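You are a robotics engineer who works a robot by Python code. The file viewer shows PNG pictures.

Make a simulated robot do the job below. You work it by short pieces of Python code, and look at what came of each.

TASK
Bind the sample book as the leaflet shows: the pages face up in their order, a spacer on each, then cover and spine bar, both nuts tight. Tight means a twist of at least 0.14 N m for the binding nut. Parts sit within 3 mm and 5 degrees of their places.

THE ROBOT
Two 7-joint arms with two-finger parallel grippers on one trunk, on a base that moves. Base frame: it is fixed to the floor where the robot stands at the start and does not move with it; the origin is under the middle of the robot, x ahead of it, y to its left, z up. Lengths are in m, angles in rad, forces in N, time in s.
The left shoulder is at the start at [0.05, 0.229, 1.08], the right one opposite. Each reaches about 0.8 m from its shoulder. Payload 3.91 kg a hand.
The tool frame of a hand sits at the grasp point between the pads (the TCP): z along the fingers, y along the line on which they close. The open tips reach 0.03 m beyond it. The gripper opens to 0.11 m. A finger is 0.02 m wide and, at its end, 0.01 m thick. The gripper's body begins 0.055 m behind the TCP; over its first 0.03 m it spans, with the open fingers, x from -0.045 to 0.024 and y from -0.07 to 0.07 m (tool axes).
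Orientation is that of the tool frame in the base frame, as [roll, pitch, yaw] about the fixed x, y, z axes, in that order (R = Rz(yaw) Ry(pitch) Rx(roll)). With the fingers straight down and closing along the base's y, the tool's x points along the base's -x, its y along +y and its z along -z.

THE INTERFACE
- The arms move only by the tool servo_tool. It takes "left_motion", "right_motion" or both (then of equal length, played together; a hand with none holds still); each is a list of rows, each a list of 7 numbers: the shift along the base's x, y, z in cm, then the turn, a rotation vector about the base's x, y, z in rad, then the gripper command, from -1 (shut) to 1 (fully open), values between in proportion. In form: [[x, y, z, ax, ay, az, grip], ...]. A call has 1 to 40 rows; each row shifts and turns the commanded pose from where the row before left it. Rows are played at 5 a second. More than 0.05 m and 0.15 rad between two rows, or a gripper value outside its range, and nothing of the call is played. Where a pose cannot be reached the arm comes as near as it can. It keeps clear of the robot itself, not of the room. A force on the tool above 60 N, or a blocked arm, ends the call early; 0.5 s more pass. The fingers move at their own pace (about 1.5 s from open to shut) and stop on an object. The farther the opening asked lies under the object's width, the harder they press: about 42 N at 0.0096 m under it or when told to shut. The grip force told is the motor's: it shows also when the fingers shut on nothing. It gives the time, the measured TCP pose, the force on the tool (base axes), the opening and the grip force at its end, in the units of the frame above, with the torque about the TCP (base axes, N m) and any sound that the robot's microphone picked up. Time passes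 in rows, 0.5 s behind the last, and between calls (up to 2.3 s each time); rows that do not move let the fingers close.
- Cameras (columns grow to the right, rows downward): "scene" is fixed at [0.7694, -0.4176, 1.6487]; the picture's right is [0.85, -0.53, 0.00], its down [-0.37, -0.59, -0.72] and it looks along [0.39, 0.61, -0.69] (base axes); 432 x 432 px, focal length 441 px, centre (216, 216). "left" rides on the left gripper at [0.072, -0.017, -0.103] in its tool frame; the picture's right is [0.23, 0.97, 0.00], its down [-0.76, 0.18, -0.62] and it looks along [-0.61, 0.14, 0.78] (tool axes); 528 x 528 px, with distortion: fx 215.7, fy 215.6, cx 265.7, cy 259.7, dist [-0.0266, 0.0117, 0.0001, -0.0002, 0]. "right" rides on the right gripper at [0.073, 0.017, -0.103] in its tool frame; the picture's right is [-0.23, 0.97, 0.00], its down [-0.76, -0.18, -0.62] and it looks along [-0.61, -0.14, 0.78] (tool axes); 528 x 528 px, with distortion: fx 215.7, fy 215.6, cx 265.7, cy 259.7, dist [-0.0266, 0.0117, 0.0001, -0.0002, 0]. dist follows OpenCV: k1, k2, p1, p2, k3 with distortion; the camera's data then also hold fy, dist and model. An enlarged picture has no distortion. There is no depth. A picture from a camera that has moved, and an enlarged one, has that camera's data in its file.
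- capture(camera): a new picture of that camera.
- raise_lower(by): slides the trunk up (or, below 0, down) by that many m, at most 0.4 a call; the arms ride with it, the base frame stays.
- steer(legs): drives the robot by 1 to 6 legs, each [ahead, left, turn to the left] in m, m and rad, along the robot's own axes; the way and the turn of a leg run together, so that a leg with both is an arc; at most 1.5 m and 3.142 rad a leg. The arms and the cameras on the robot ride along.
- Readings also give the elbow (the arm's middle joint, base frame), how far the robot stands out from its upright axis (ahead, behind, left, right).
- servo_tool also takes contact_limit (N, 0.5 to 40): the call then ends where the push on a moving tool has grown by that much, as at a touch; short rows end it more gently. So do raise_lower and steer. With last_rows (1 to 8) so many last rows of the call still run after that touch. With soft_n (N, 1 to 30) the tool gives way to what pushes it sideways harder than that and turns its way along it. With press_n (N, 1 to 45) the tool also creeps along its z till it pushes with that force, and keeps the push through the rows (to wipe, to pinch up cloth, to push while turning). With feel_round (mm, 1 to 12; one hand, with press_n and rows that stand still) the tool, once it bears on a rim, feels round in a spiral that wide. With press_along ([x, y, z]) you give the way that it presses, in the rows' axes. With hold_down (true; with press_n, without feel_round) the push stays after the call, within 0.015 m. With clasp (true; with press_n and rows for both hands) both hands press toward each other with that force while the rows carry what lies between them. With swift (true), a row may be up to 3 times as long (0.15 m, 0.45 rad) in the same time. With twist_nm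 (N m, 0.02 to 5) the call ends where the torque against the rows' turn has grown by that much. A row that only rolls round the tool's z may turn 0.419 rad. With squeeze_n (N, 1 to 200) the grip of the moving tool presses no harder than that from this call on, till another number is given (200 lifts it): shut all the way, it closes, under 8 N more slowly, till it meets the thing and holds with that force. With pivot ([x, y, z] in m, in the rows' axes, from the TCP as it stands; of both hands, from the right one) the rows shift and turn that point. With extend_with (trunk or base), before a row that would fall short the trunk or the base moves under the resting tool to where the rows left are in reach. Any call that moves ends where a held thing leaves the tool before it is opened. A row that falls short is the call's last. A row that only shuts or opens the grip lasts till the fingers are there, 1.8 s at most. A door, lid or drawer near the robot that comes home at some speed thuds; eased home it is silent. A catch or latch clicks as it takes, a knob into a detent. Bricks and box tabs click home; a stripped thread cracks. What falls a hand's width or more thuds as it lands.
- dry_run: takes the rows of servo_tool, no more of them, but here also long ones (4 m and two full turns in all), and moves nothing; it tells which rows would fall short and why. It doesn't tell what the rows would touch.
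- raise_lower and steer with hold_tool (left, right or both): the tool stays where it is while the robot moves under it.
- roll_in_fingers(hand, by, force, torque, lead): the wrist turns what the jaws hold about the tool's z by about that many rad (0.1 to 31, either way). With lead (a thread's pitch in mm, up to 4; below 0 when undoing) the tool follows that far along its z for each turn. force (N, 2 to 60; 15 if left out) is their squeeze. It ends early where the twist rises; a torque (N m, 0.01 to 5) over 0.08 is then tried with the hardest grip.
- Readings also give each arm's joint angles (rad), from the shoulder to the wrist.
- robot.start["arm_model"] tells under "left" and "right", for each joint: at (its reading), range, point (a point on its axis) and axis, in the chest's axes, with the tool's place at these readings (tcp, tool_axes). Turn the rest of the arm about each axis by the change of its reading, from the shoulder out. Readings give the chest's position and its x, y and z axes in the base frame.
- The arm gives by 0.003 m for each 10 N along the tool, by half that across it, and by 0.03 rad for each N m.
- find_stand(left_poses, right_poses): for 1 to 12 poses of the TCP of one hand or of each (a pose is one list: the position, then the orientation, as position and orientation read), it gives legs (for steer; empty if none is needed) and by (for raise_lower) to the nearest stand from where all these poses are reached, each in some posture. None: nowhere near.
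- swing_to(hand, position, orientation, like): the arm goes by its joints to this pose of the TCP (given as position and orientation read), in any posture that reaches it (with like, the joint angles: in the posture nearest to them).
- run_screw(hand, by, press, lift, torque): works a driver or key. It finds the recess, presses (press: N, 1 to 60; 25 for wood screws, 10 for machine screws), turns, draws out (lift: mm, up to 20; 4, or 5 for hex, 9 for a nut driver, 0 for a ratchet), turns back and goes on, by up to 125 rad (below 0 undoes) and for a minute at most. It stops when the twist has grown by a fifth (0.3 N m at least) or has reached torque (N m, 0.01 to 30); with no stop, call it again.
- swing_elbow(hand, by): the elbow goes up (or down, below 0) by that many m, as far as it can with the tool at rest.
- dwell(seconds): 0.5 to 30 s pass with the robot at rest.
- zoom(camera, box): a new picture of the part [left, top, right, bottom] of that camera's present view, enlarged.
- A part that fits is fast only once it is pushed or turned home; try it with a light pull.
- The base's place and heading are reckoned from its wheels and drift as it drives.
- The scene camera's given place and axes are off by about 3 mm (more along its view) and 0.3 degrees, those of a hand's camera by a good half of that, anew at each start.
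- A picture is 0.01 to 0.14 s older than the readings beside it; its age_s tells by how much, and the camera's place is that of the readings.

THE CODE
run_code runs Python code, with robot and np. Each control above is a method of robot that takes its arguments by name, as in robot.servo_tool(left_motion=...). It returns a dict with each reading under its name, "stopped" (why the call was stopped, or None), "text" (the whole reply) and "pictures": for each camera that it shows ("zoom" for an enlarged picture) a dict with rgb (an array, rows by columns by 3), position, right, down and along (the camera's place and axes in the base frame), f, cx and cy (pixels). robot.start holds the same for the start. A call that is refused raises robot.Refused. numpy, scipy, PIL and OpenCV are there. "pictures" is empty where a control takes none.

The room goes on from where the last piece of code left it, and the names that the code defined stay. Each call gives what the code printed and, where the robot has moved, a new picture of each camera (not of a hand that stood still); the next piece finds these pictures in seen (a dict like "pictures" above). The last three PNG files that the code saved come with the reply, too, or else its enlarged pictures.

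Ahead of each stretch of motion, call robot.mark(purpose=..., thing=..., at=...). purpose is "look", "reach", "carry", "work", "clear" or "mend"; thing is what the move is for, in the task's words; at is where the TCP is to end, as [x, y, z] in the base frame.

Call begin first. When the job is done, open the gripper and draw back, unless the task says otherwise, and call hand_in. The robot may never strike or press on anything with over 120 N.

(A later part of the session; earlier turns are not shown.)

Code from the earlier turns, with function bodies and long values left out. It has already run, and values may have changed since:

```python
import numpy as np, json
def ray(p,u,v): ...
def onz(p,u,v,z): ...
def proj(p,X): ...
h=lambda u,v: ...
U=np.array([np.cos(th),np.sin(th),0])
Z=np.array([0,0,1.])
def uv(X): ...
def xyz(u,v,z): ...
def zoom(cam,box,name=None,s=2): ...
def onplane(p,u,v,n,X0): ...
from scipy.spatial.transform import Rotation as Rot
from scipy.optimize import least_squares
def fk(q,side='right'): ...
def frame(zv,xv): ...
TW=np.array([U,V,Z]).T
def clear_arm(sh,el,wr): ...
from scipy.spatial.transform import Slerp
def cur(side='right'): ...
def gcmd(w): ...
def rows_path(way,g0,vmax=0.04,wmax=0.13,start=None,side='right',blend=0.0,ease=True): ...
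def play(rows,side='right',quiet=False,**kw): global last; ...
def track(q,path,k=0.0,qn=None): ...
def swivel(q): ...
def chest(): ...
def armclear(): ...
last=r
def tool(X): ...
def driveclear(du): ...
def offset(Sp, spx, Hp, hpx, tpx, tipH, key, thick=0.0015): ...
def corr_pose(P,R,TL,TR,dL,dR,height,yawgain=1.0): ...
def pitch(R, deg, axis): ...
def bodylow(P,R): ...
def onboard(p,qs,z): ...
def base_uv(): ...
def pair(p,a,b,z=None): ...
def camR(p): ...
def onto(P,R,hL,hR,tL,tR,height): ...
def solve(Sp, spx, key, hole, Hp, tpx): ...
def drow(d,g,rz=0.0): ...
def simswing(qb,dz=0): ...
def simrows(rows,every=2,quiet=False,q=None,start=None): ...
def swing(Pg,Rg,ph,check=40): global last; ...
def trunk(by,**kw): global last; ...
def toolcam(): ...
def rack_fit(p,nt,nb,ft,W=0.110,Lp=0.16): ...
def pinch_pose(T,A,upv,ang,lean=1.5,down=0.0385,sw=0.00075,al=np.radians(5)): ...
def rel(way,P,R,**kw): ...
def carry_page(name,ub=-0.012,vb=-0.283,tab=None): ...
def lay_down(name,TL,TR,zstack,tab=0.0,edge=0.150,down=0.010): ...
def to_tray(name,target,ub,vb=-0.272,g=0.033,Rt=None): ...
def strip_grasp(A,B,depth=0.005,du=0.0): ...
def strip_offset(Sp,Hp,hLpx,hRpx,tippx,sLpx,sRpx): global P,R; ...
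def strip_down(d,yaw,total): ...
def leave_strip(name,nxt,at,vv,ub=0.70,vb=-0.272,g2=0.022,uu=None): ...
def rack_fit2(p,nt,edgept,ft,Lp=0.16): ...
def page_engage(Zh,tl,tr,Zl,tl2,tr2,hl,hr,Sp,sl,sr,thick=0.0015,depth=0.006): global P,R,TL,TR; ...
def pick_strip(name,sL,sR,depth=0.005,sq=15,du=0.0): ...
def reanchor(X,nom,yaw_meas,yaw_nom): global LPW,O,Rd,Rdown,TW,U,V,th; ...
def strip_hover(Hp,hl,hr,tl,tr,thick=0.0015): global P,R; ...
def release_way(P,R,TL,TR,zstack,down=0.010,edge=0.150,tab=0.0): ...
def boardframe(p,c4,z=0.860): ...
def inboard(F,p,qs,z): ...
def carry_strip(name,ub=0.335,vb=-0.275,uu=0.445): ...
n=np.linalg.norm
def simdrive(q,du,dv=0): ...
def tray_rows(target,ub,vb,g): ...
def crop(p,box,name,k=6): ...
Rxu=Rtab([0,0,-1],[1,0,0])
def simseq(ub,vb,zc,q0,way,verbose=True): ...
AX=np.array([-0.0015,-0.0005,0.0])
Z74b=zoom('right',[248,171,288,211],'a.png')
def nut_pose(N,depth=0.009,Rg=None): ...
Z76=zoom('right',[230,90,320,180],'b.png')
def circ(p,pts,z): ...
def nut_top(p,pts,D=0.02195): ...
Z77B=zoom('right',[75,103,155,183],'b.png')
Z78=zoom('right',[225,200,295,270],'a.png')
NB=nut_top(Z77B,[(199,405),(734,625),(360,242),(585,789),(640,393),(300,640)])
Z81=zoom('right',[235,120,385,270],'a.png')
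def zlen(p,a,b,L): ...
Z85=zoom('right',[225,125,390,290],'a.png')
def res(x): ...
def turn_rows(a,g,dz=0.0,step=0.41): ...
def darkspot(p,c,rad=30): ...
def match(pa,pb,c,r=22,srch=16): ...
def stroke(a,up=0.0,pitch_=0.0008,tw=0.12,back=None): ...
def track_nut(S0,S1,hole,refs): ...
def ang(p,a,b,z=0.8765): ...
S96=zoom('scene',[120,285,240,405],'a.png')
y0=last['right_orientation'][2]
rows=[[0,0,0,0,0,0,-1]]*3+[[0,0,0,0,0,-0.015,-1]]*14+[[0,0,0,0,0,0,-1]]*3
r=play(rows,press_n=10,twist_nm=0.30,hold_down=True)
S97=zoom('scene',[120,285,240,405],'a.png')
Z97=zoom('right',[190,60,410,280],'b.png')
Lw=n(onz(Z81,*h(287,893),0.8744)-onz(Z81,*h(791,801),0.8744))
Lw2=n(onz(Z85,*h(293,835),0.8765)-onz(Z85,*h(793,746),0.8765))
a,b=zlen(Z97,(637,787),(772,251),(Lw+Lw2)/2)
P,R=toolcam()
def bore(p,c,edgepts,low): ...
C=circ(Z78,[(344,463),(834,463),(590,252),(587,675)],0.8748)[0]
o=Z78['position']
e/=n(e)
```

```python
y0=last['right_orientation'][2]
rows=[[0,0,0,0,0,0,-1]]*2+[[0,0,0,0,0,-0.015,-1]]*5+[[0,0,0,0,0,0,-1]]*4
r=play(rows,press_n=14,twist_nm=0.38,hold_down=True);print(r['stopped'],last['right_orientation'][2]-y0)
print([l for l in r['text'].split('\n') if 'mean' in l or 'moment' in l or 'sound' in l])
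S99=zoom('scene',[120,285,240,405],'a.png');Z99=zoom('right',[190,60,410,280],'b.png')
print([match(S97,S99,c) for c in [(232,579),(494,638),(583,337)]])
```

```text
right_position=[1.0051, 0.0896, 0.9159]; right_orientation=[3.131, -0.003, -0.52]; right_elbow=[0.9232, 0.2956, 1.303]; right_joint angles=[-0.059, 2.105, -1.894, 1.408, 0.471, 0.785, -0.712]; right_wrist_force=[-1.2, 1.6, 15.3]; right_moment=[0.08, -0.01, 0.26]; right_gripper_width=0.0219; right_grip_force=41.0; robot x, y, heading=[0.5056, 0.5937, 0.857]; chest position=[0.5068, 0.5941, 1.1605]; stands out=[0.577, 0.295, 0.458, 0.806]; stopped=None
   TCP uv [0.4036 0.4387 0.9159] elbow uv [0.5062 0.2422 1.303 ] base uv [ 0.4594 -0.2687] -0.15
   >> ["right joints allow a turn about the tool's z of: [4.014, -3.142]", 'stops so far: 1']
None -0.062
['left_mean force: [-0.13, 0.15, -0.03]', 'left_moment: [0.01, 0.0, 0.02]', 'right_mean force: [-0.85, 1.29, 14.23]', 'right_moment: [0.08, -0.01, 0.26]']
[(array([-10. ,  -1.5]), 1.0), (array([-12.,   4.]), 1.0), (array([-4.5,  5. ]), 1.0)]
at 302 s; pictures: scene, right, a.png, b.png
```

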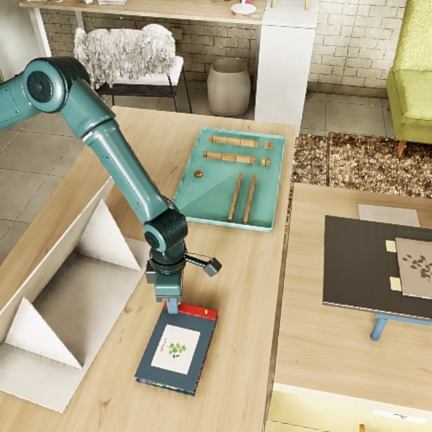

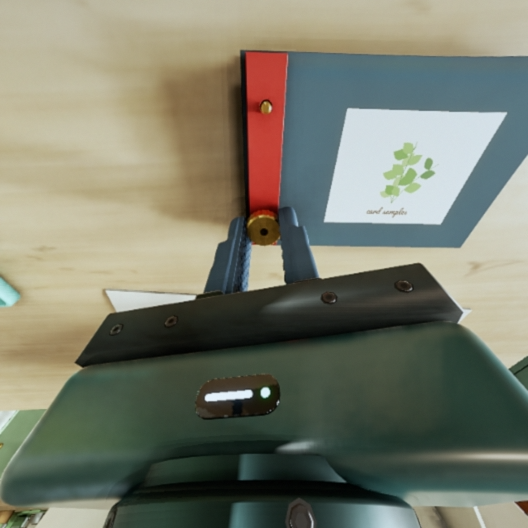

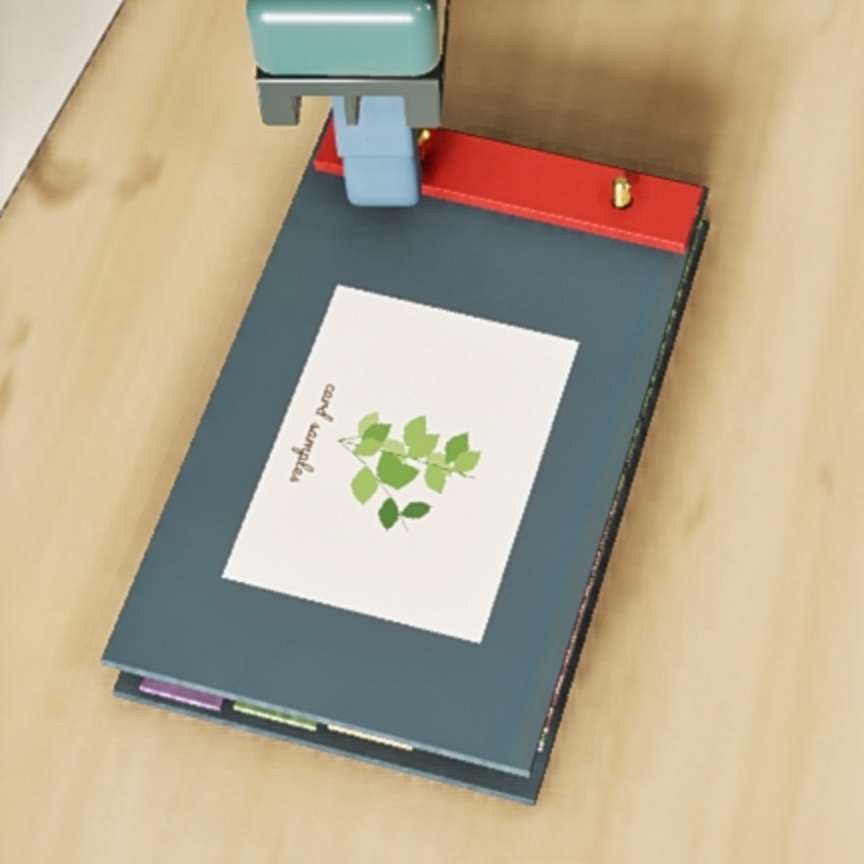

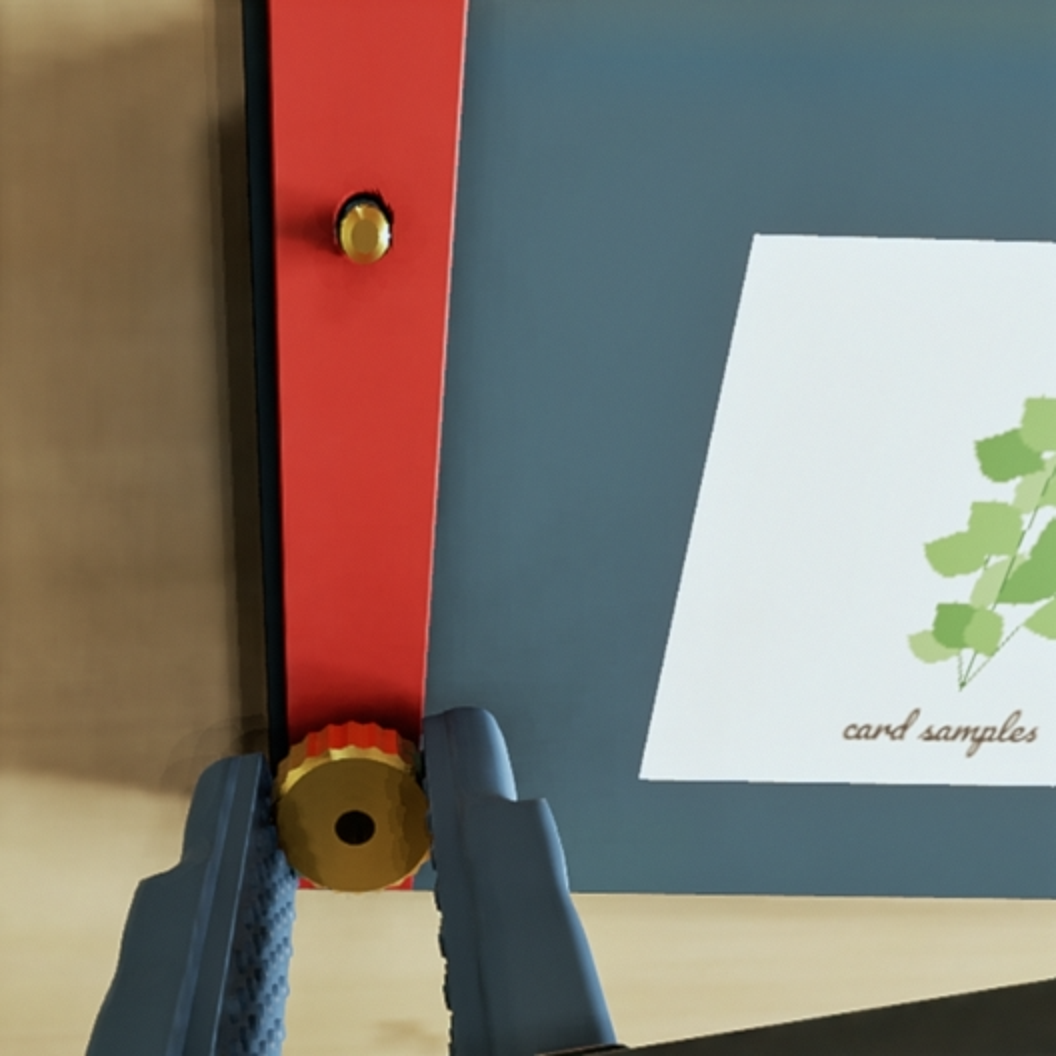

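```python
def Rroll(a): return Rot.from_rotvec(Z*a).as_matrix()@Rxu   # a>0: turned back (counter-clockwise) from x=+u
def simway(way,q=None,dz=0.0,du=0.0):
    C,Rb=chest();C=C+dz*Z+du*U;q=np.array(last['right_joint angles']) if q is None else q
    p,R_,pts,_=fk(q);P0,R0=Rb@p+C,Rb@R_
    for nm,Pg,Rg in way:
        N=max(3,int(n(Pg-P0)/0.02),int(Rot.from_matrix(Rg@R0.T).magnitude()/0.2));sl=Slerp([0,1],Rot.from_matrix([R0,Rg]));mc=1e9;mD=0
        for t in np.linspace(0,1,N+1)[1:]:
            q=track(q,[(Rb.T@(P0+(Pg-P0)*t-C),Rb.T@sl(t).as_matrix())]);pts=fk(q)[2]@Rb.T+C
            c=int(1000*clear_arm(pts[1],pts[3],pts[5]));mc=min(mc,c);mD=max(mD,n(pts[1]-pts[5]))
        P0,R0=Pg,Rg;print('  ',nm,'min',mc,'end',c,round(mD,3),round(swivel(q)),q.round(2))
    return q
pR=xyz(0.400,0.506,0.917)
way=[('up',xyz(0.404,0.438,0.95),cur()[1]),('aboveB',xyz(0.853,0.385,0.935),Rxu),('B',xyz(0.853,0.385,0.897),Rxu),('upB',xyz(0.853,0.385,0.94),Rxu),('aboveR',pR+0.035*Z,Rxu),('R',pR,Rxu)]+[('roll%.1f'%a,pR,Rroll(a)) for a in (1.0,0,-1,-2,-3,-4)]
q=simway(way)
```

```text
up min 51 end 64 0.49 -20 [-0.08  2.18 -1.9   1.43  0.46  0.85 -0.7 ]
   aboveB min 35 end 150 0.547 0 [-0.91  2.37 -0.5   1.06 -0.    0.97 -0.89]
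   B min 139 end 139 0.55 -1 [-1.02  2.34 -0.43  1.03  0.01  0.91 -0.9 ]
   upB min 143 end 152 0.549 0 [-0.9   2.37 -0.5   1.06 -0.    0.97 -0.89]
   aboveR min 53 end 72 0.556 -5 [ 0.31  2.04 -2.    0.99  0.1   1.04 -1.82]
   R min 51 end 51 0.558 -6 [ 0.35  1.97 -2.06  0.97  0.12  0.99 -1.83]
   roll1.0 min 51 end 51 0.558 6 [ 0.55  2.02 -2.06  0.97 -0.12  0.99 -2.71]
   roll0.0 min 51 end 51 0.558 -6 [ 0.35  1.97 -2.06  0.97  0.12  0.99 -1.83]
   roll-1.0 min 49 end 49 0.558 -17 [ 0.15  1.93 -2.04  0.97  0.34  1.01 -0.93]
   roll-2.0 min 45 end 45 0.559 -26 [-0.05  1.9  -2.    0.97  0.53  1.04 -0.01]
   roll-3.0 min 40 end 40 0.559 -33 [-0.22  1.88 -1.95  0.97  0.67  1.07  0.93]
   roll-4.0 min 35 end 35 0.559 -39 [-0.38  1.86 -1.89  0.97  0.78  1.11  1.89]
at 302 s; pictures: none, as the robot has not moved
```

```python
print('rim foot',uv(onz(Z77B,*h(100,860),0.861)),'rim top',uv(onz(Z77B,*h(20,950),0.869)),'nut B',uv(NB))
robot.mark(purpose='clear',thing='nut',at=(cur()[0]+0.04*Z).tolist())
r=play([[0,0,0,0,0,0.012,-1],[0,0,0,0,0,0,-1],[0,0,0,0,0,0,-1]],press_n=1)
assert last['right_wrist_force'][2]<5
P,R=cur();g=gcmd(0.034);Pg=nut_pose(NB,Rg=Rxu)
rows=[[0,0,0,0,0,0,g]]+rows_path([(P+0.04*Z,R,g),(xyz(0.70,0.40,0.975),Rot.from_rotvec(Z*-0.2).as_matrix()@Rxu,g),(Pg+0.04*Z,Rxu,g),(Pg+0.016*Z,Rxu,g)],g,vmax=0.04,blend=0.8)
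s=simrows(rows,quiet=True);print(s);assert s['minclear']>35
robot.mark(purpose='reach',thing='nut',at=Pg.tolist())
r=play(rows);print(armclear())
Z100=zoom('right',[230,185,300,255],'a.png');S100=zoom('scene',[150,280,222,352],'b.png')
```

```text
rim foot [0.8432 0.3455 0.861 ] rim top [0.841  0.3452 0.869 ] nut B [0.8524 0.3842 0.8743]
right_position=[1.005, 0.0895, 0.916]; right_orientation=[3.137, -0.006, -0.517]; right_elbow=[0.9225, 0.303, 1.3032]; right_joint angles=[-0.051, 2.114, -1.901, 1.417, 0.475, 0.782, -0.723]; right_wrist_force=[2.5, -1.2, 1.6]; right_moment=[-0.1, 0.0, 0.11]; right_gripper_width=0.0219; right_grip_force=41.1; robot x, y, heading=[0.5057, 0.5937, 0.857]; chest position=[0.5078, 0.5926, 1.1607]; stands out=[0.577, 0.295, 0.456, 0.806]; stopped=None
   TCP uv [0.4035 0.4387 0.916 ] elbow uv [0.5113 0.2369 1.3032] base uv [ 0.4595 -0.2686] -0.15
   >> ["right joints allow a turn about the tool's z of: [4.014, -3.142]", 'stops so far: 1']
{'rows': 17, 'minclear': 47, 'swivel': -2, 'maxD': np.float64(0.548), 'q': array([-0.98,  2.37, -0.47,  1.05,  0.04,  0.93, -0.9 ])}
right_position=[1.257, 0.4664, 0.9114]; right_orientation=[3.141, 0.008, 0.852]; right_elbow=[1.0059, 0.4657, 1.2694]; right_joint angles=[-0.953, 2.325, -0.401, 1.056, -0.098, 0.932, -0.826]; right_wrist_force=[-1.1, -0.6, 0.8]; right_moment=[0.02, -0.02, 0.0]; right_gripper_width=0.0338; right_grip_force=0.1; robot x, y, heading=[0.5056, 0.5937, 0.857]; chest position=[0.5095, 0.5916, 1.1625]; stands out=[0.576, 0.295, 0.457, 0.704]; stopped=None
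   TCP uv [0.8535 0.3836 0.9114] elbow uv [0.689  0.1938 1.2694] base uv [ 0.4594 -0.2687] -0.15
   >> ["right joints allow a turn about the tool's z of: [4.189, -2.443]", 'stops so far: 1']
{'clear': 139, 'swivel': np.float64(4.1), 'D': np.float64(0.547)}
at 307 s; pictures: scene, right, a.png, b.png
```

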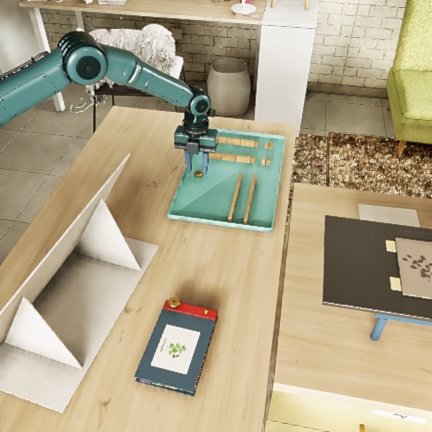

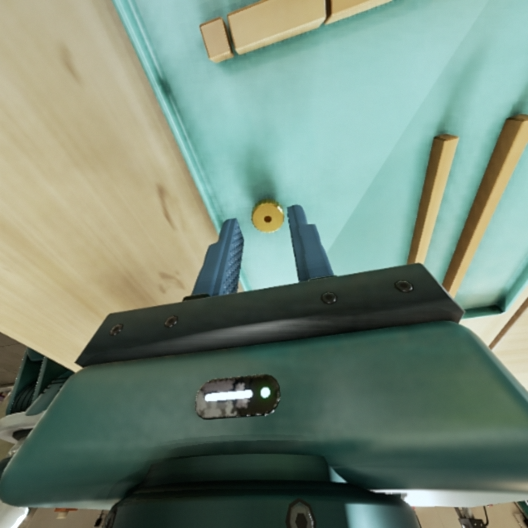

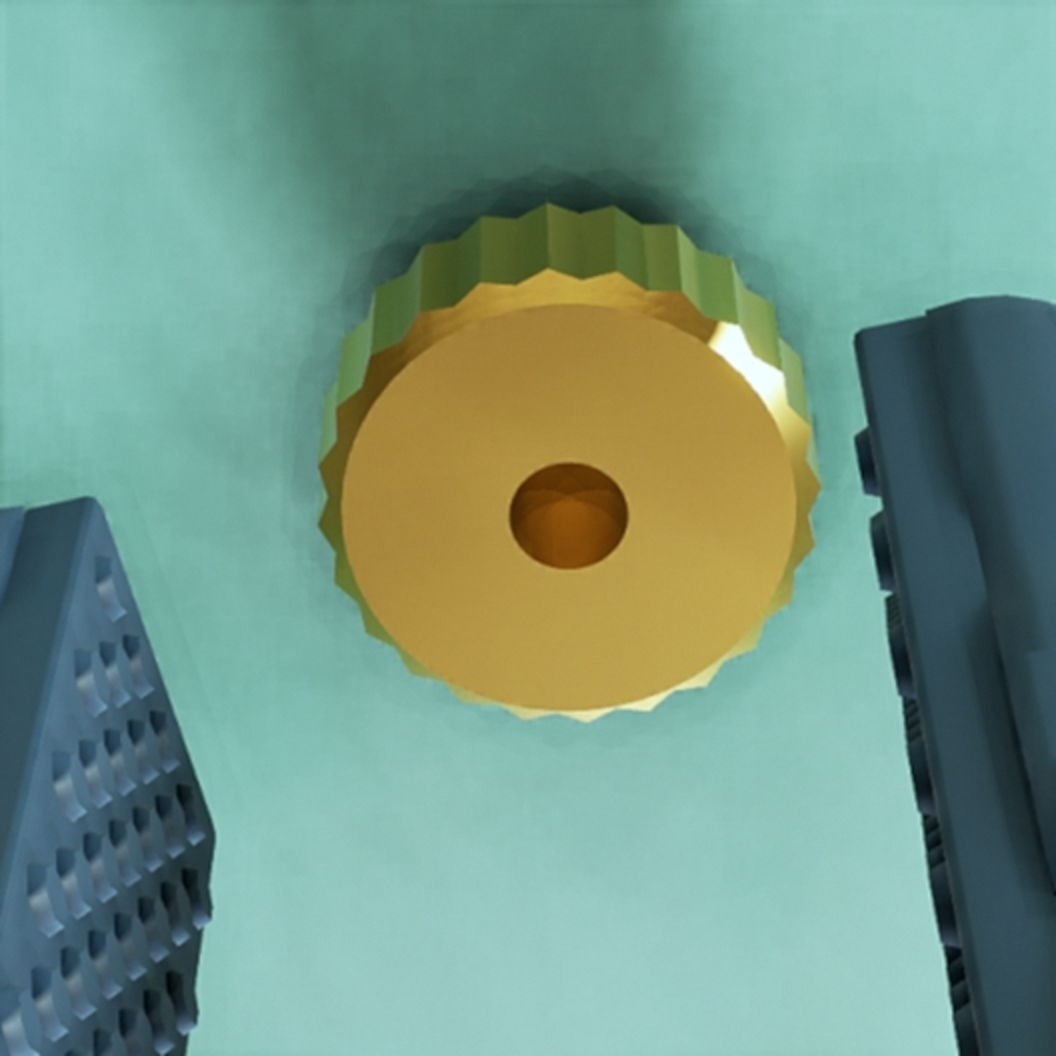

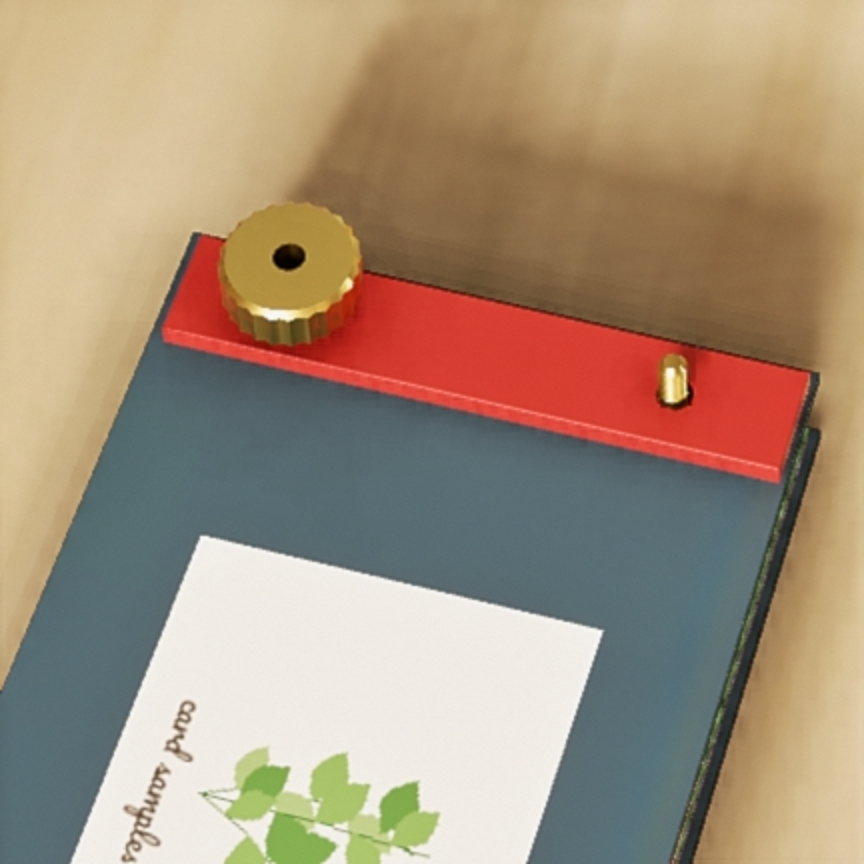

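```python
P,R=toolcam();NB2=nut_top(Z100,[(342,507),(796,507),(570,304),(568,710)]);print(tool(NB2))
Rg=frame(-Z,R[:,0]);Pg=nut_pose(NB2,Rg=Rg);d=TW.T@(Pg-P);print(d,np.degrees(TW.T@R[:,2]))
rows=[drow([d[0]*0.6,d[1]*0.6,d[2]*0.3],g),drow([0,0,d[2]*0.4],gcmd(0.033)),drow([0,0,d[2]*0.3],gcmd(0.032))]
r=play(rows,contact_limit=5)
Z101=zoom('right',[225,200,295,270],'a.png')
```

```text
nut top [0.8525 0.3838 0.8739] [ 1.e-05  1.e-05 -1.e-05 -1.e-05]
[-0.0009  0.0022  0.0382]
[ 0.00017436  0.00267012 -0.01470113] [-5.59284910e-01  8.54578983e-03 -5.72930491e+01]
right_position=[1.2584, 0.4642, 0.8979]; right_orientation=[3.141, 0.007, 0.852]; right_elbow=[1.0075, 0.463, 1.2563]; right_joint angles=[-1.002, 2.307, -0.37, 1.031, -0.093, 0.918, -0.831]; right_wrist_force=[0.3, -0.5, 0.3]; right_moment=[0.01, -0.03, -0.03]; right_gripper_width=0.032; right_grip_force=0.0; robot x, y, heading=[0.5056, 0.5937, 0.857]; chest position=[0.5094, 0.5917, 1.1625]; stands out=[0.576, 0.295, 0.457, 0.706]; stopped=None
   TCP uv [0.8527 0.3861 0.8979] elbow uv [0.688  0.1968 1.2563] base uv [ 0.4594 -0.2687] -0.15
   >> ["right joints allow a turn about the tool's z of: [4.014, -2.443]", 'stops so far: 1']
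at 308 s; pictures: scene, right, a.png
```

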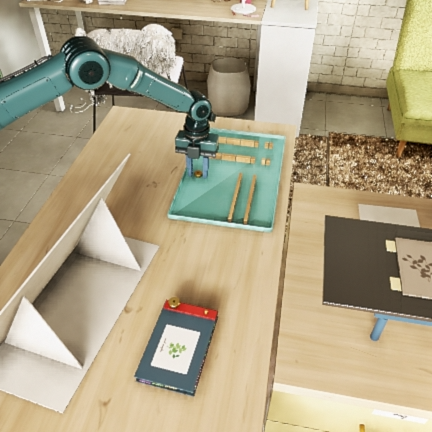

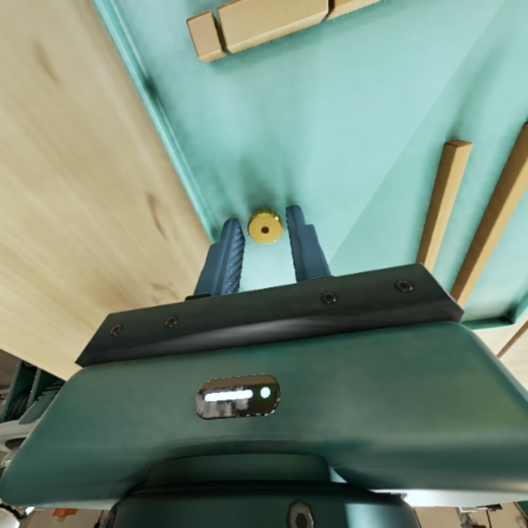

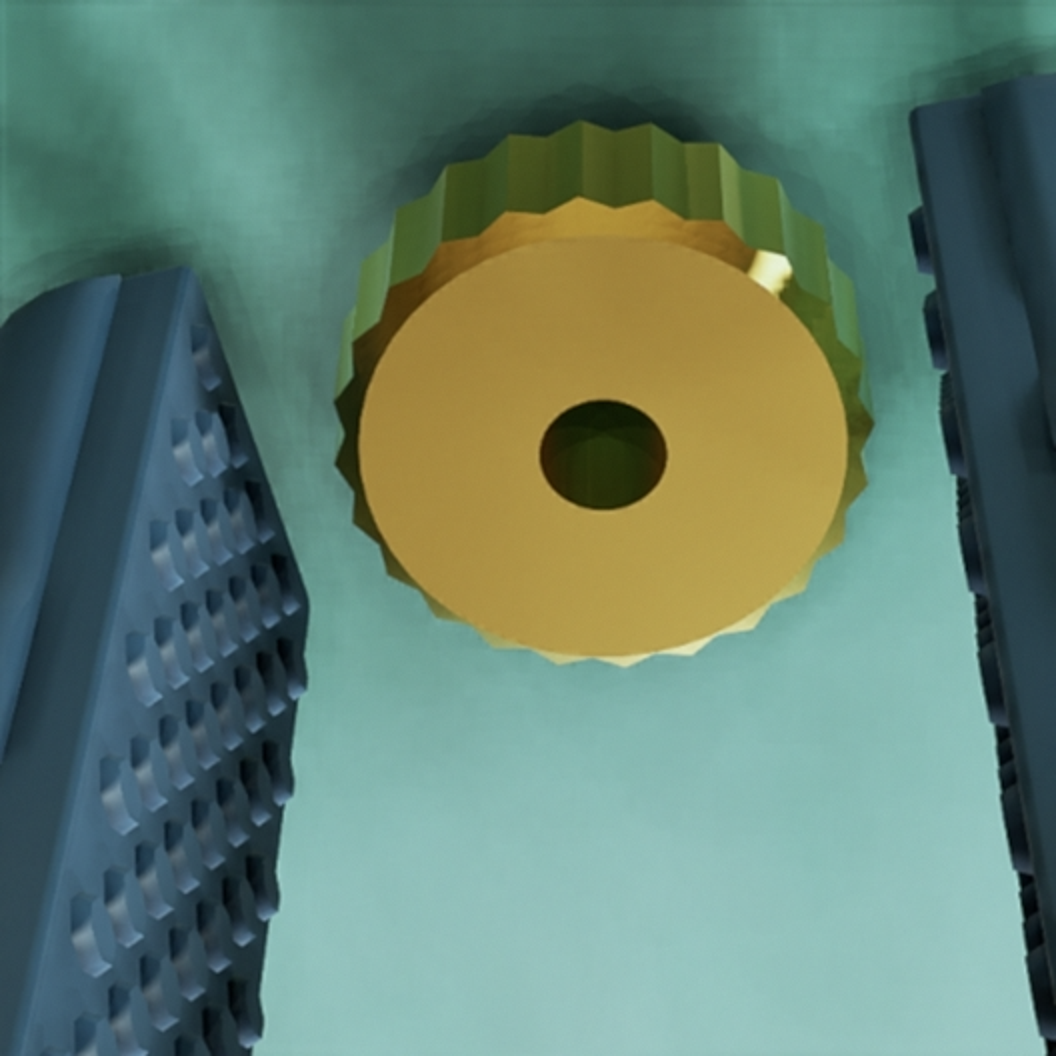

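```python
P,R=toolcam();t=tool(nut_top(Z101,[(359,444),(848,444),(604,237),(602,655)]));print(t);assert n(t[:2]-AX[:2])<0.0015
r=play([[0,0,0,0,0,0,-1.0]],squeeze_n=25);assert 0.021<last['right_gripper_width']<0.024
P,R=cur();Rg=frame(-Z,R[:,0])
Ph=xyz(0.3995,0.5062,0.9205+0.0048+0.030)
robot.mark(purpose='carry',thing='nut',at=xyz(0.3995,0.5062,0.9205).tolist())
rows=rel([(P+0.045*Z-0.01*U,Rg,-1),(Ph+0.008*Z+0.05*U,Rg,-1),(Ph,Rg,-1)],P,R,vmax=0.04,blend=0.7);s=simrows(rows,quiet=True);print(s,uv(Ph));assert s['minclear']>40
r=play(rows);print(armclear())
Z102=zoom('right',[225,175,305,255],'a.png');S102=zoom('scene',[165,270,225,330],'b.png');Z103=zoom('right',[140,130,320,310],'c.png')
```

```text
nut top [0.852  0.3835 0.8731] [ 6.e-05  6.e-05 -7.e-05 -6.e-05]
[-0.0014  0.      0.0242]
right_position=[1.2585, 0.4642, 0.898]; right_orientation=[3.141, 0.007, 0.852]; right_elbow=[1.0075, 0.463, 1.2563]; right_joint angles=[-1.002, 2.307, -0.37, 1.031, -0.093, 0.916, -0.831]; right_wrist_force=[-0.1, -0.3, -0.1]; right_moment=[-0.01, 0.02, -0.03]; right_gripper_width=0.0223; right_grip_force=21.9; robot x, y, heading=[0.5056, 0.5937, 0.857]; chest position=[0.5094, 0.5917, 1.1625]; stands out=[0.576, 0.295, 0.457, 0.706]; stopped=None
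   TCP uv [0.8528 0.3862 0.898 ] elbow uv [0.688  0.1968 1.2563] base uv [ 0.4594 -0.2687] -0.15
   >> ["right joints allow a turn about the tool's z of: [4.014, -2.443]", 'stops so far: 1']
{'rows': 14, 'minclear': 60, 'swivel': 1, 'maxD': np.float64(0.553), 'q': array([ 0.39,  2.08, -1.99,  1.01, -0.02,  1.03, -1.76])} [0.3995 0.5062 0.9553]
right_position=[1.0544, 0.0427, 0.9541]; right_orientation=[-3.139, 0.0, 0.851]; right_elbow=[0.887, 0.2559, 1.2812]; right_joint angles=[0.4, 2.07, -1.993, 0.995, -0.024, 1.037, -1.751]; right_wrist_force=[-0.4, 0.5, 0.5]; right_moment=[-0.01, 0.02, -0.01]; right_gripper_width=0.0222; right_grip_force=24.8; robot x, y, heading=[0.5056, 0.5937, 0.857]; chest position=[0.5077, 0.5921, 1.1605]; stands out=[0.576, 0.295, 0.456, 0.829]; stopped=None
   TCP uv [0.4002 0.5067 0.9541] elbow uv [0.4525 0.2407 1.2812] base uv [ 0.4594 -0.2687] -0.15
   >> ["right joints allow a turn about the tool's z of: [5.236, -1.571]", 'stops so far: 1']
{'clear': 74, 'swivel': np.float64(1.4), 'D': np.float64(0.555)}
at 312 s; pictures: scene, right, a.png, b.png, c.png
```

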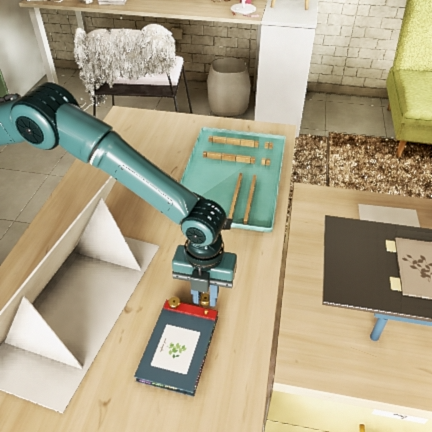

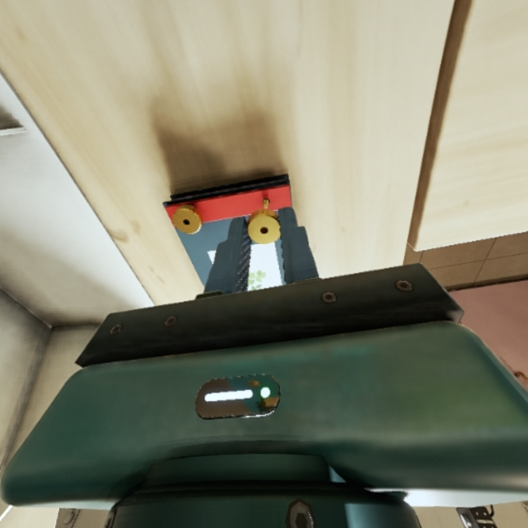

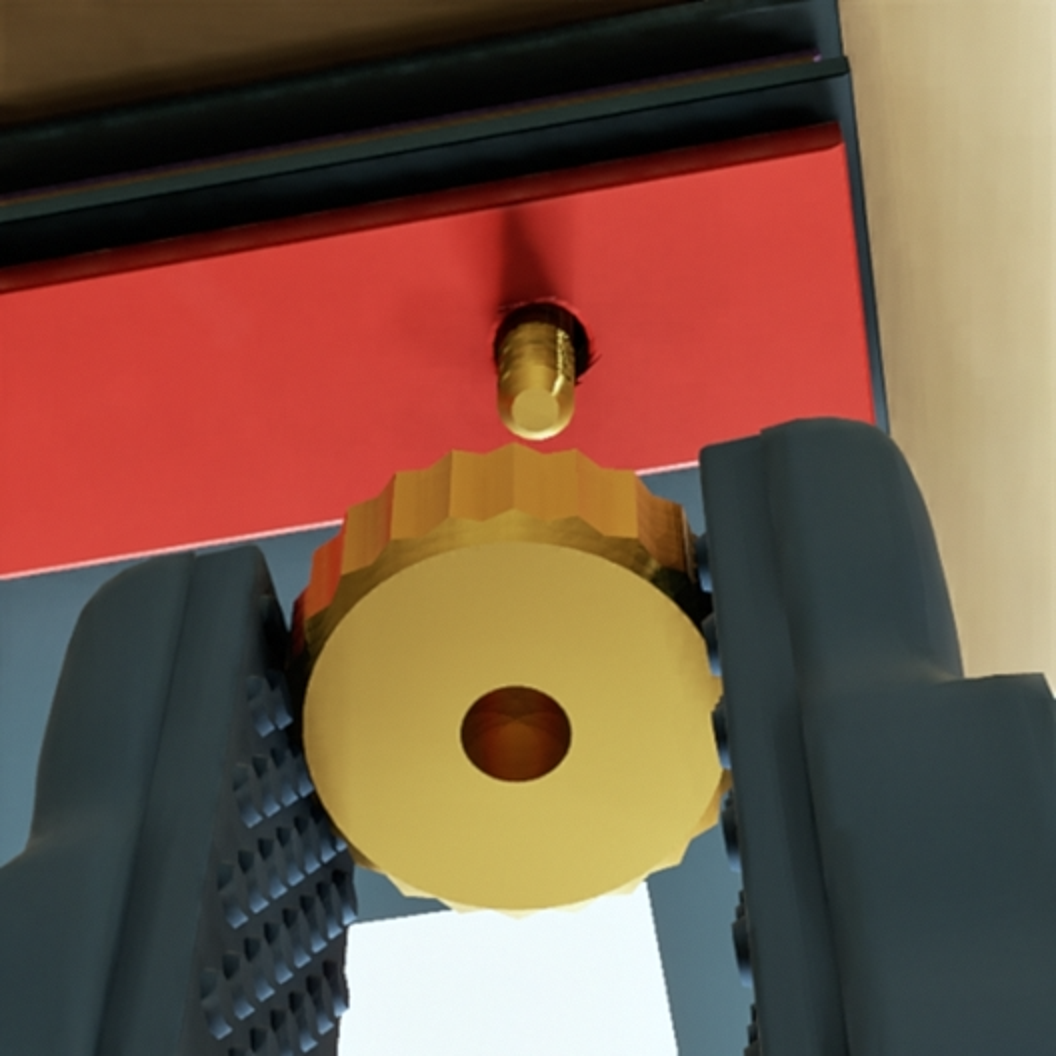

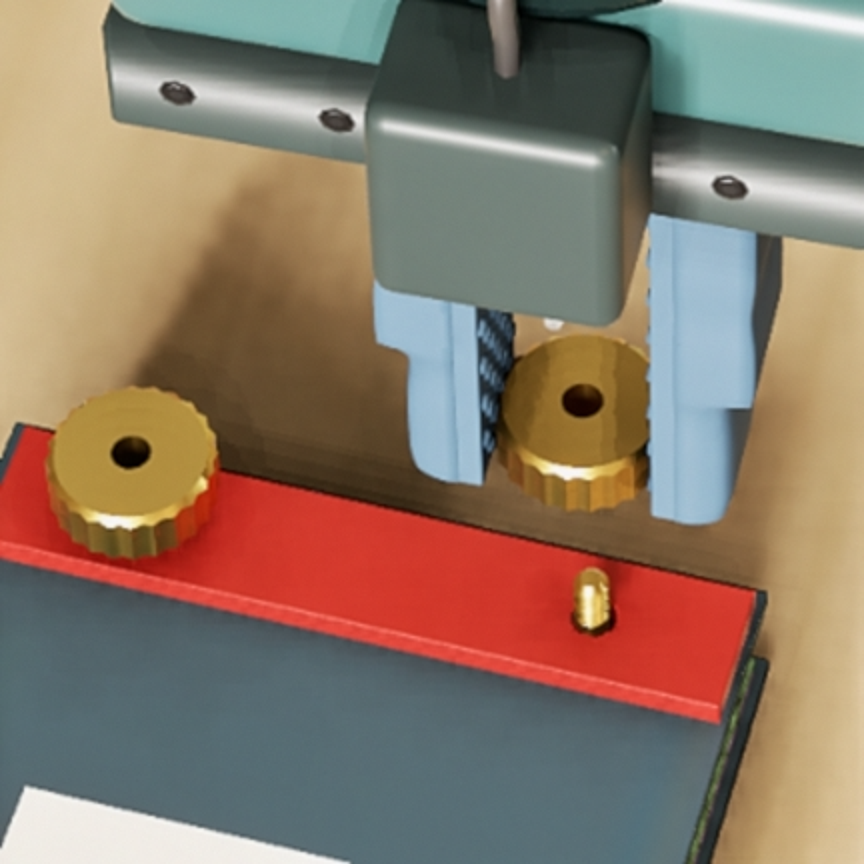

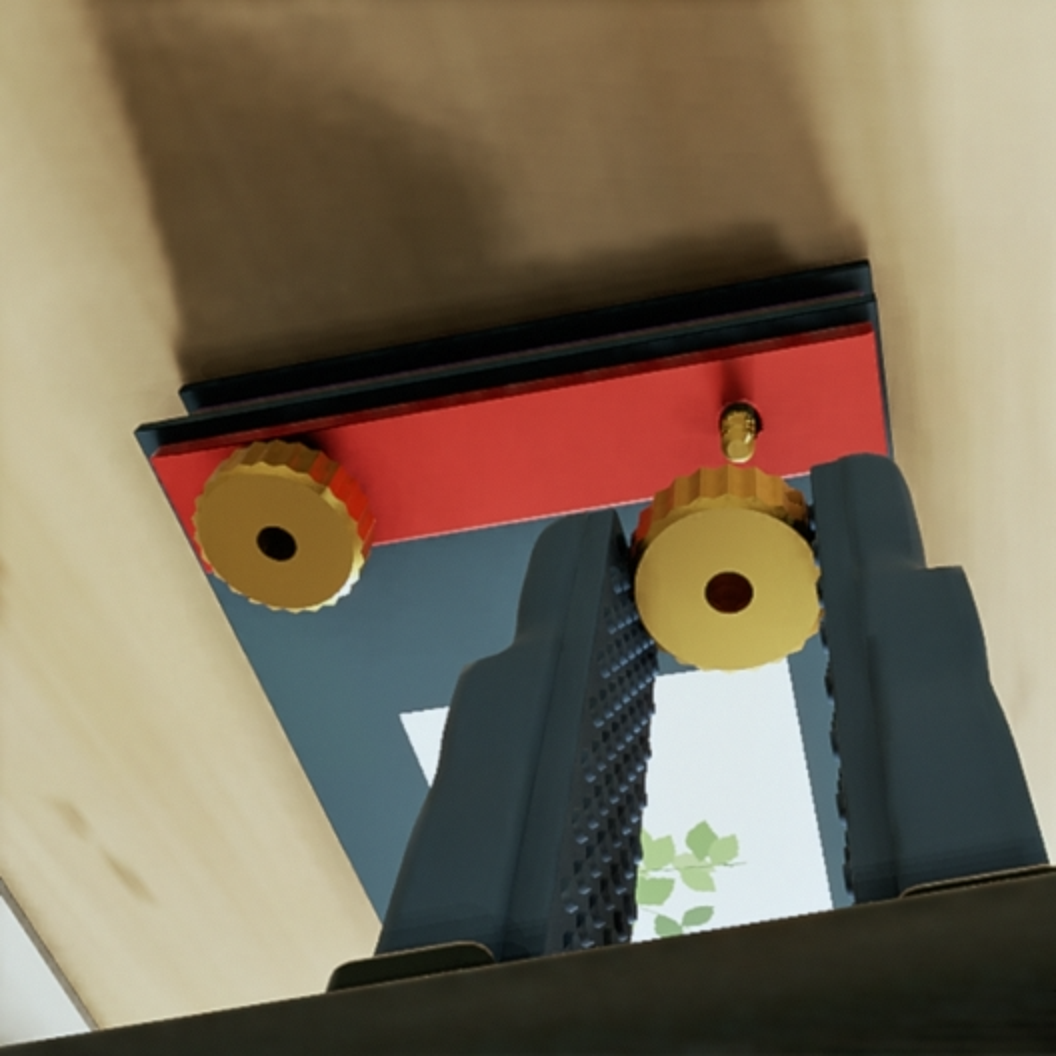

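```python
P,R=toolcam();N4=nut_top(Z102,[(304,725),(516,541),(515,910),(690,612),(349,843)]);NT=tool(N4);print(NT)
TRs=onz(S102,*h(591,575),0.8905);hs=darkspot(S102,(582,400));print(hs)
def res(x):
    a=(proj(Z102,x)-h(536,410))/6.6*0.9
    c=(proj(S102,TRs+N4-x)-h(*hs))/7.2*2.3*0.6
    return np.r_[a,c]
s=least_squares(res,xyz(0.399,0.505,0.889),x_scale=1e-3);tRn=s.x;print(uv(tRn),s.fun.round(2),'nut top - tip',(TW.T@(N4-tRn)*1000).round(2))
cA,cB=zlen(Z103,(150,460),(872,335),0.110);print('tip over bar',tRn[2]-cA[2],np.degrees(TW.T@R[:,2]))
N1top=nut_top(Z103,[(195,520),(358,560),(262,468),(295,606)])
print('nut 1 top over bar',N1top[2]-cA[2],'dist to tip',n((N1top-tRn)[:2]))
print(circ(Z103,[(195,520),(358,560),(262,468),(295,606)],cA[2]+0.0135))
```

```text
nut top [0.399  0.5069 0.9304] [-3.0e-05 -9.0e-05 -1.1e-04  1.0e-04  1.3e-04]
[-0.0007 -0.0003  0.0227]
[582.11412535 400.65892798]
[0.3982 0.5076 0.8901] [ 0. -0.  0.  0.] nut top - tip [ 0.79 -0.71 40.24]
z 0.8792 yaw -3.51 [0.4126 0.4192 0.8792] [0.4059 0.529  0.8792]
tip over bar 0.010944388554981366 [ 1.03858368e-01 -5.31652925e-02 -5.72956607e+01]
nut top [0.4045 0.4428 0.8998] [ 0.00017  0.00018 -0.00017 -0.00018]
nut 1 top over bar 0.020665409217280883 dist to tip 0.06510924064742789
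(array([1.00389156, 0.08781898, 0.89268426]), np.float64(0.022955950120516783), array([ 0.0001771 ,  0.00018637, -0.00017903, -0.00018444]))
at 312 s; pictures: none, as the robot has not moved
```

```python
rows=[drow([-0.0006,0.0004,-0.004],-1),drow([0,0,-0.008],-1),drow([0,0,-0.007],-1),drow([0,0,-0.004],-1)]
r=play(rows);print(armclear())
S104=zoom('scene',[165,270,225,330],'a.png');Z104=zoom('right',[140,130,320,310],'b.png');Z105=zoom('right',[225,175,305,255],'c.png')
```

```text
right_position=[1.055, 0.0438, 0.9322]; right_orientation=[-3.139, 0.001, 0.851]; right_elbow=[0.893, 0.25, 1.269]; right_joint angles=[0.431, 2.03, -2.03, 0.986, -0.017, 1.0, -1.754]; right_wrist_force=[-0.4, 0.1, -0.8]; right_moment=[0.02, 0.03, -0.03]; right_gripper_width=0.0222; right_grip_force=24.9; robot x, y, heading=[0.5056, 0.5937, 0.857]; chest position=[0.5077, 0.5922, 1.1605]; stands out=[0.576, 0.295, 0.456, 0.829]; stopped=None
   TCP uv [0.4015 0.5064 0.9322] elbow uv [0.4519 0.2491 1.269 ] base uv [ 0.4594 -0.2687] -0.15
   >> ["right joints allow a turn about the tool's z of: [5.061, -1.571]", 'stops so far: 1']
{'clear': 62, 'swivel': np.float64(0.8), 'D': np.float64(0.556)}
at 313 s; pictures: scene, right, a.png, b.png, c.png
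```

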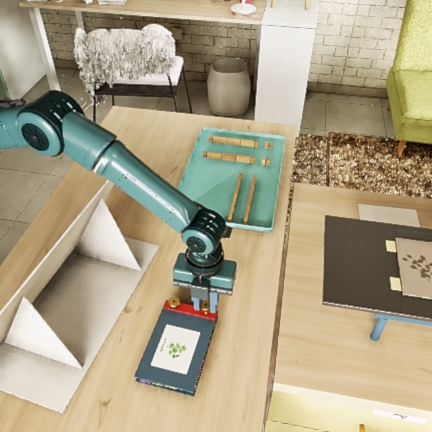

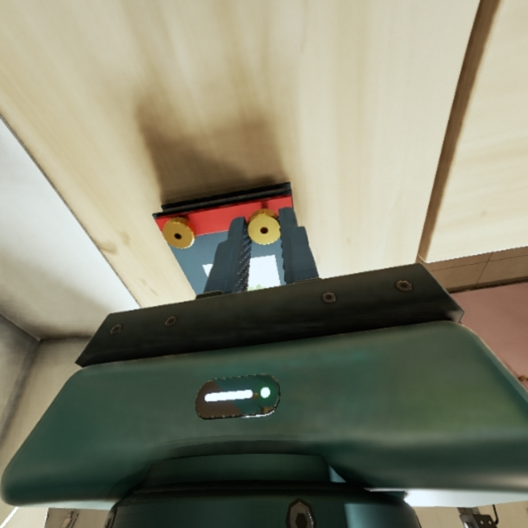

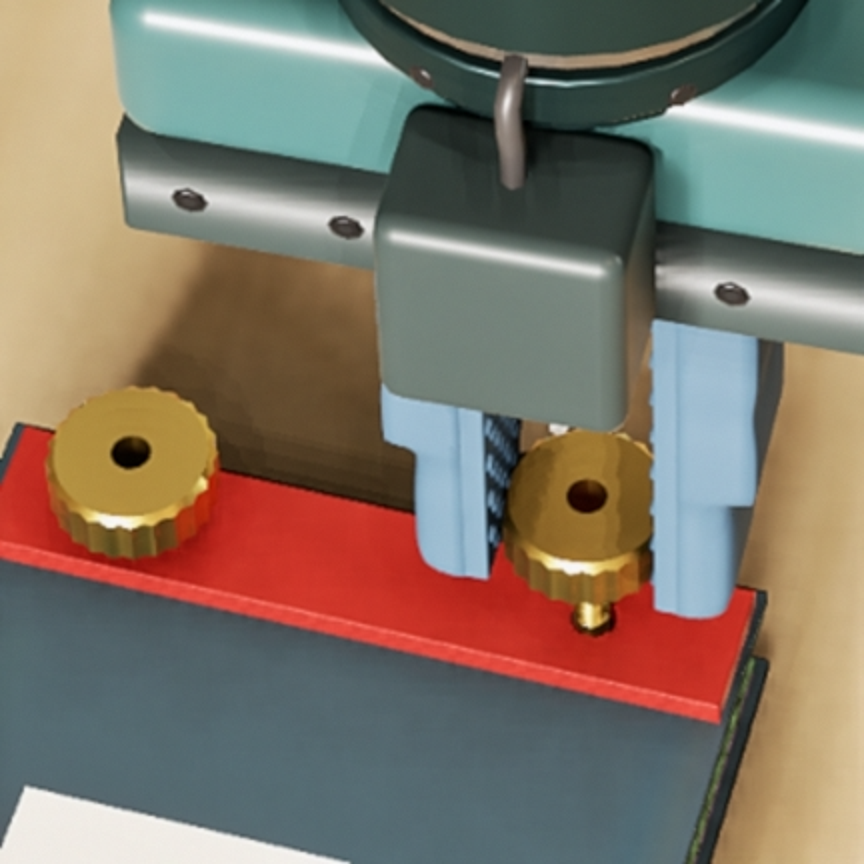

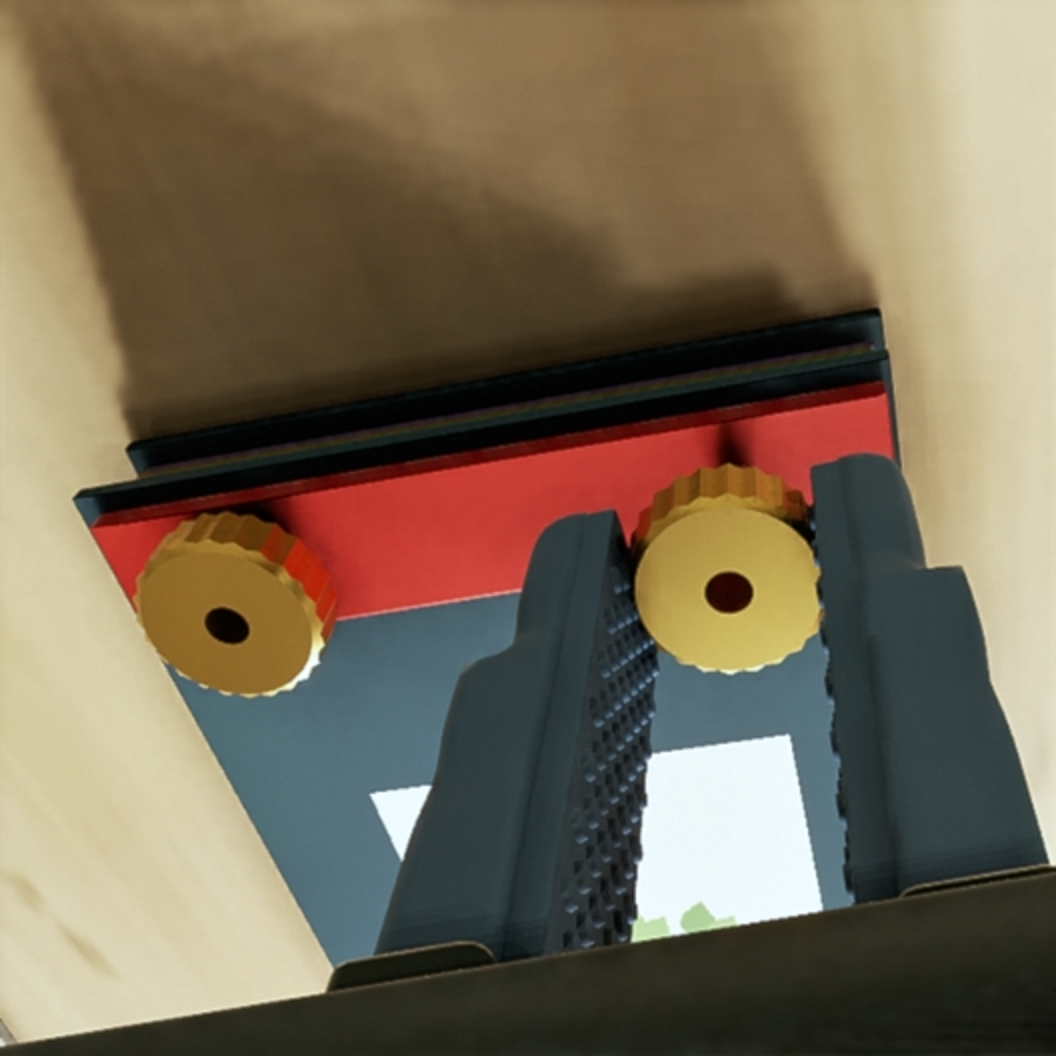

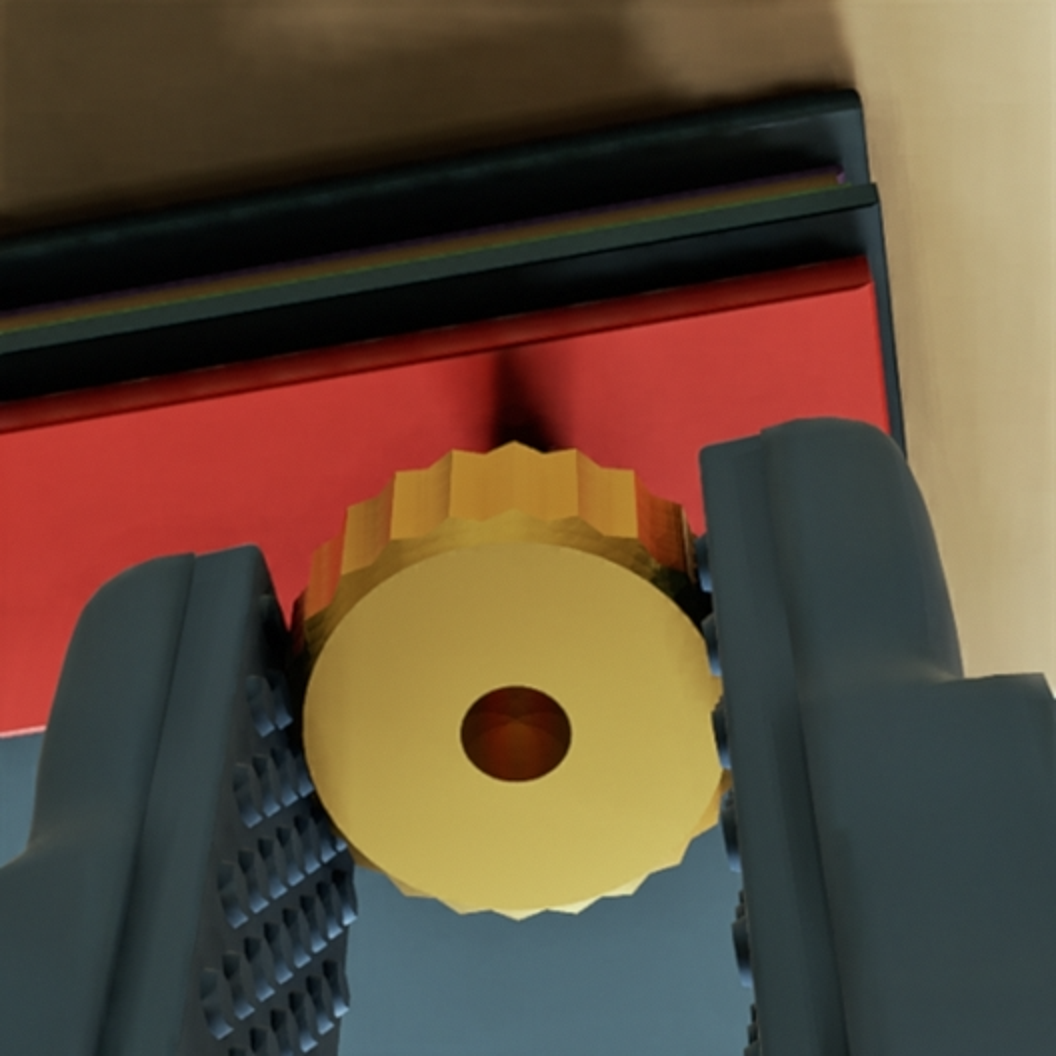

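```python
P,R=toolcam();N5=P+R@NT;hs=darkspot(S104,(587,495))
cB0=onz(Z102,*h(843,145),cA[2]);cA0=onz(Z103,*h(150,460),cA[2])
def res(x):
    a=(proj(Z105,x+cB0-tRn)-h(872,284))/6.6*0.8
    b=(proj(Z104,x+cA0-tRn)-h(90,528))/2.93*0.8*0.5
    c=(proj(S104,TRs+N5-x)-h(*hs))/7.2*2.3*0.6
    return np.r_[a,b,c]
s=least_squares(res,tRn,x_scale=1e-3);d=TW.T@(N5-s.x);print(uv(s.x),s.fun.round(2),'nut top - tip',(d*1000).round(2))
```

```text
[0.3995 0.5073 0.8913] [ 0.01 -0.05 -0.06  0.1  -0.02 -0.04] nut top - tip [ 0.73 -0.49 18.  ]
at 313 s; pictures: none, as the robot has not moved
```

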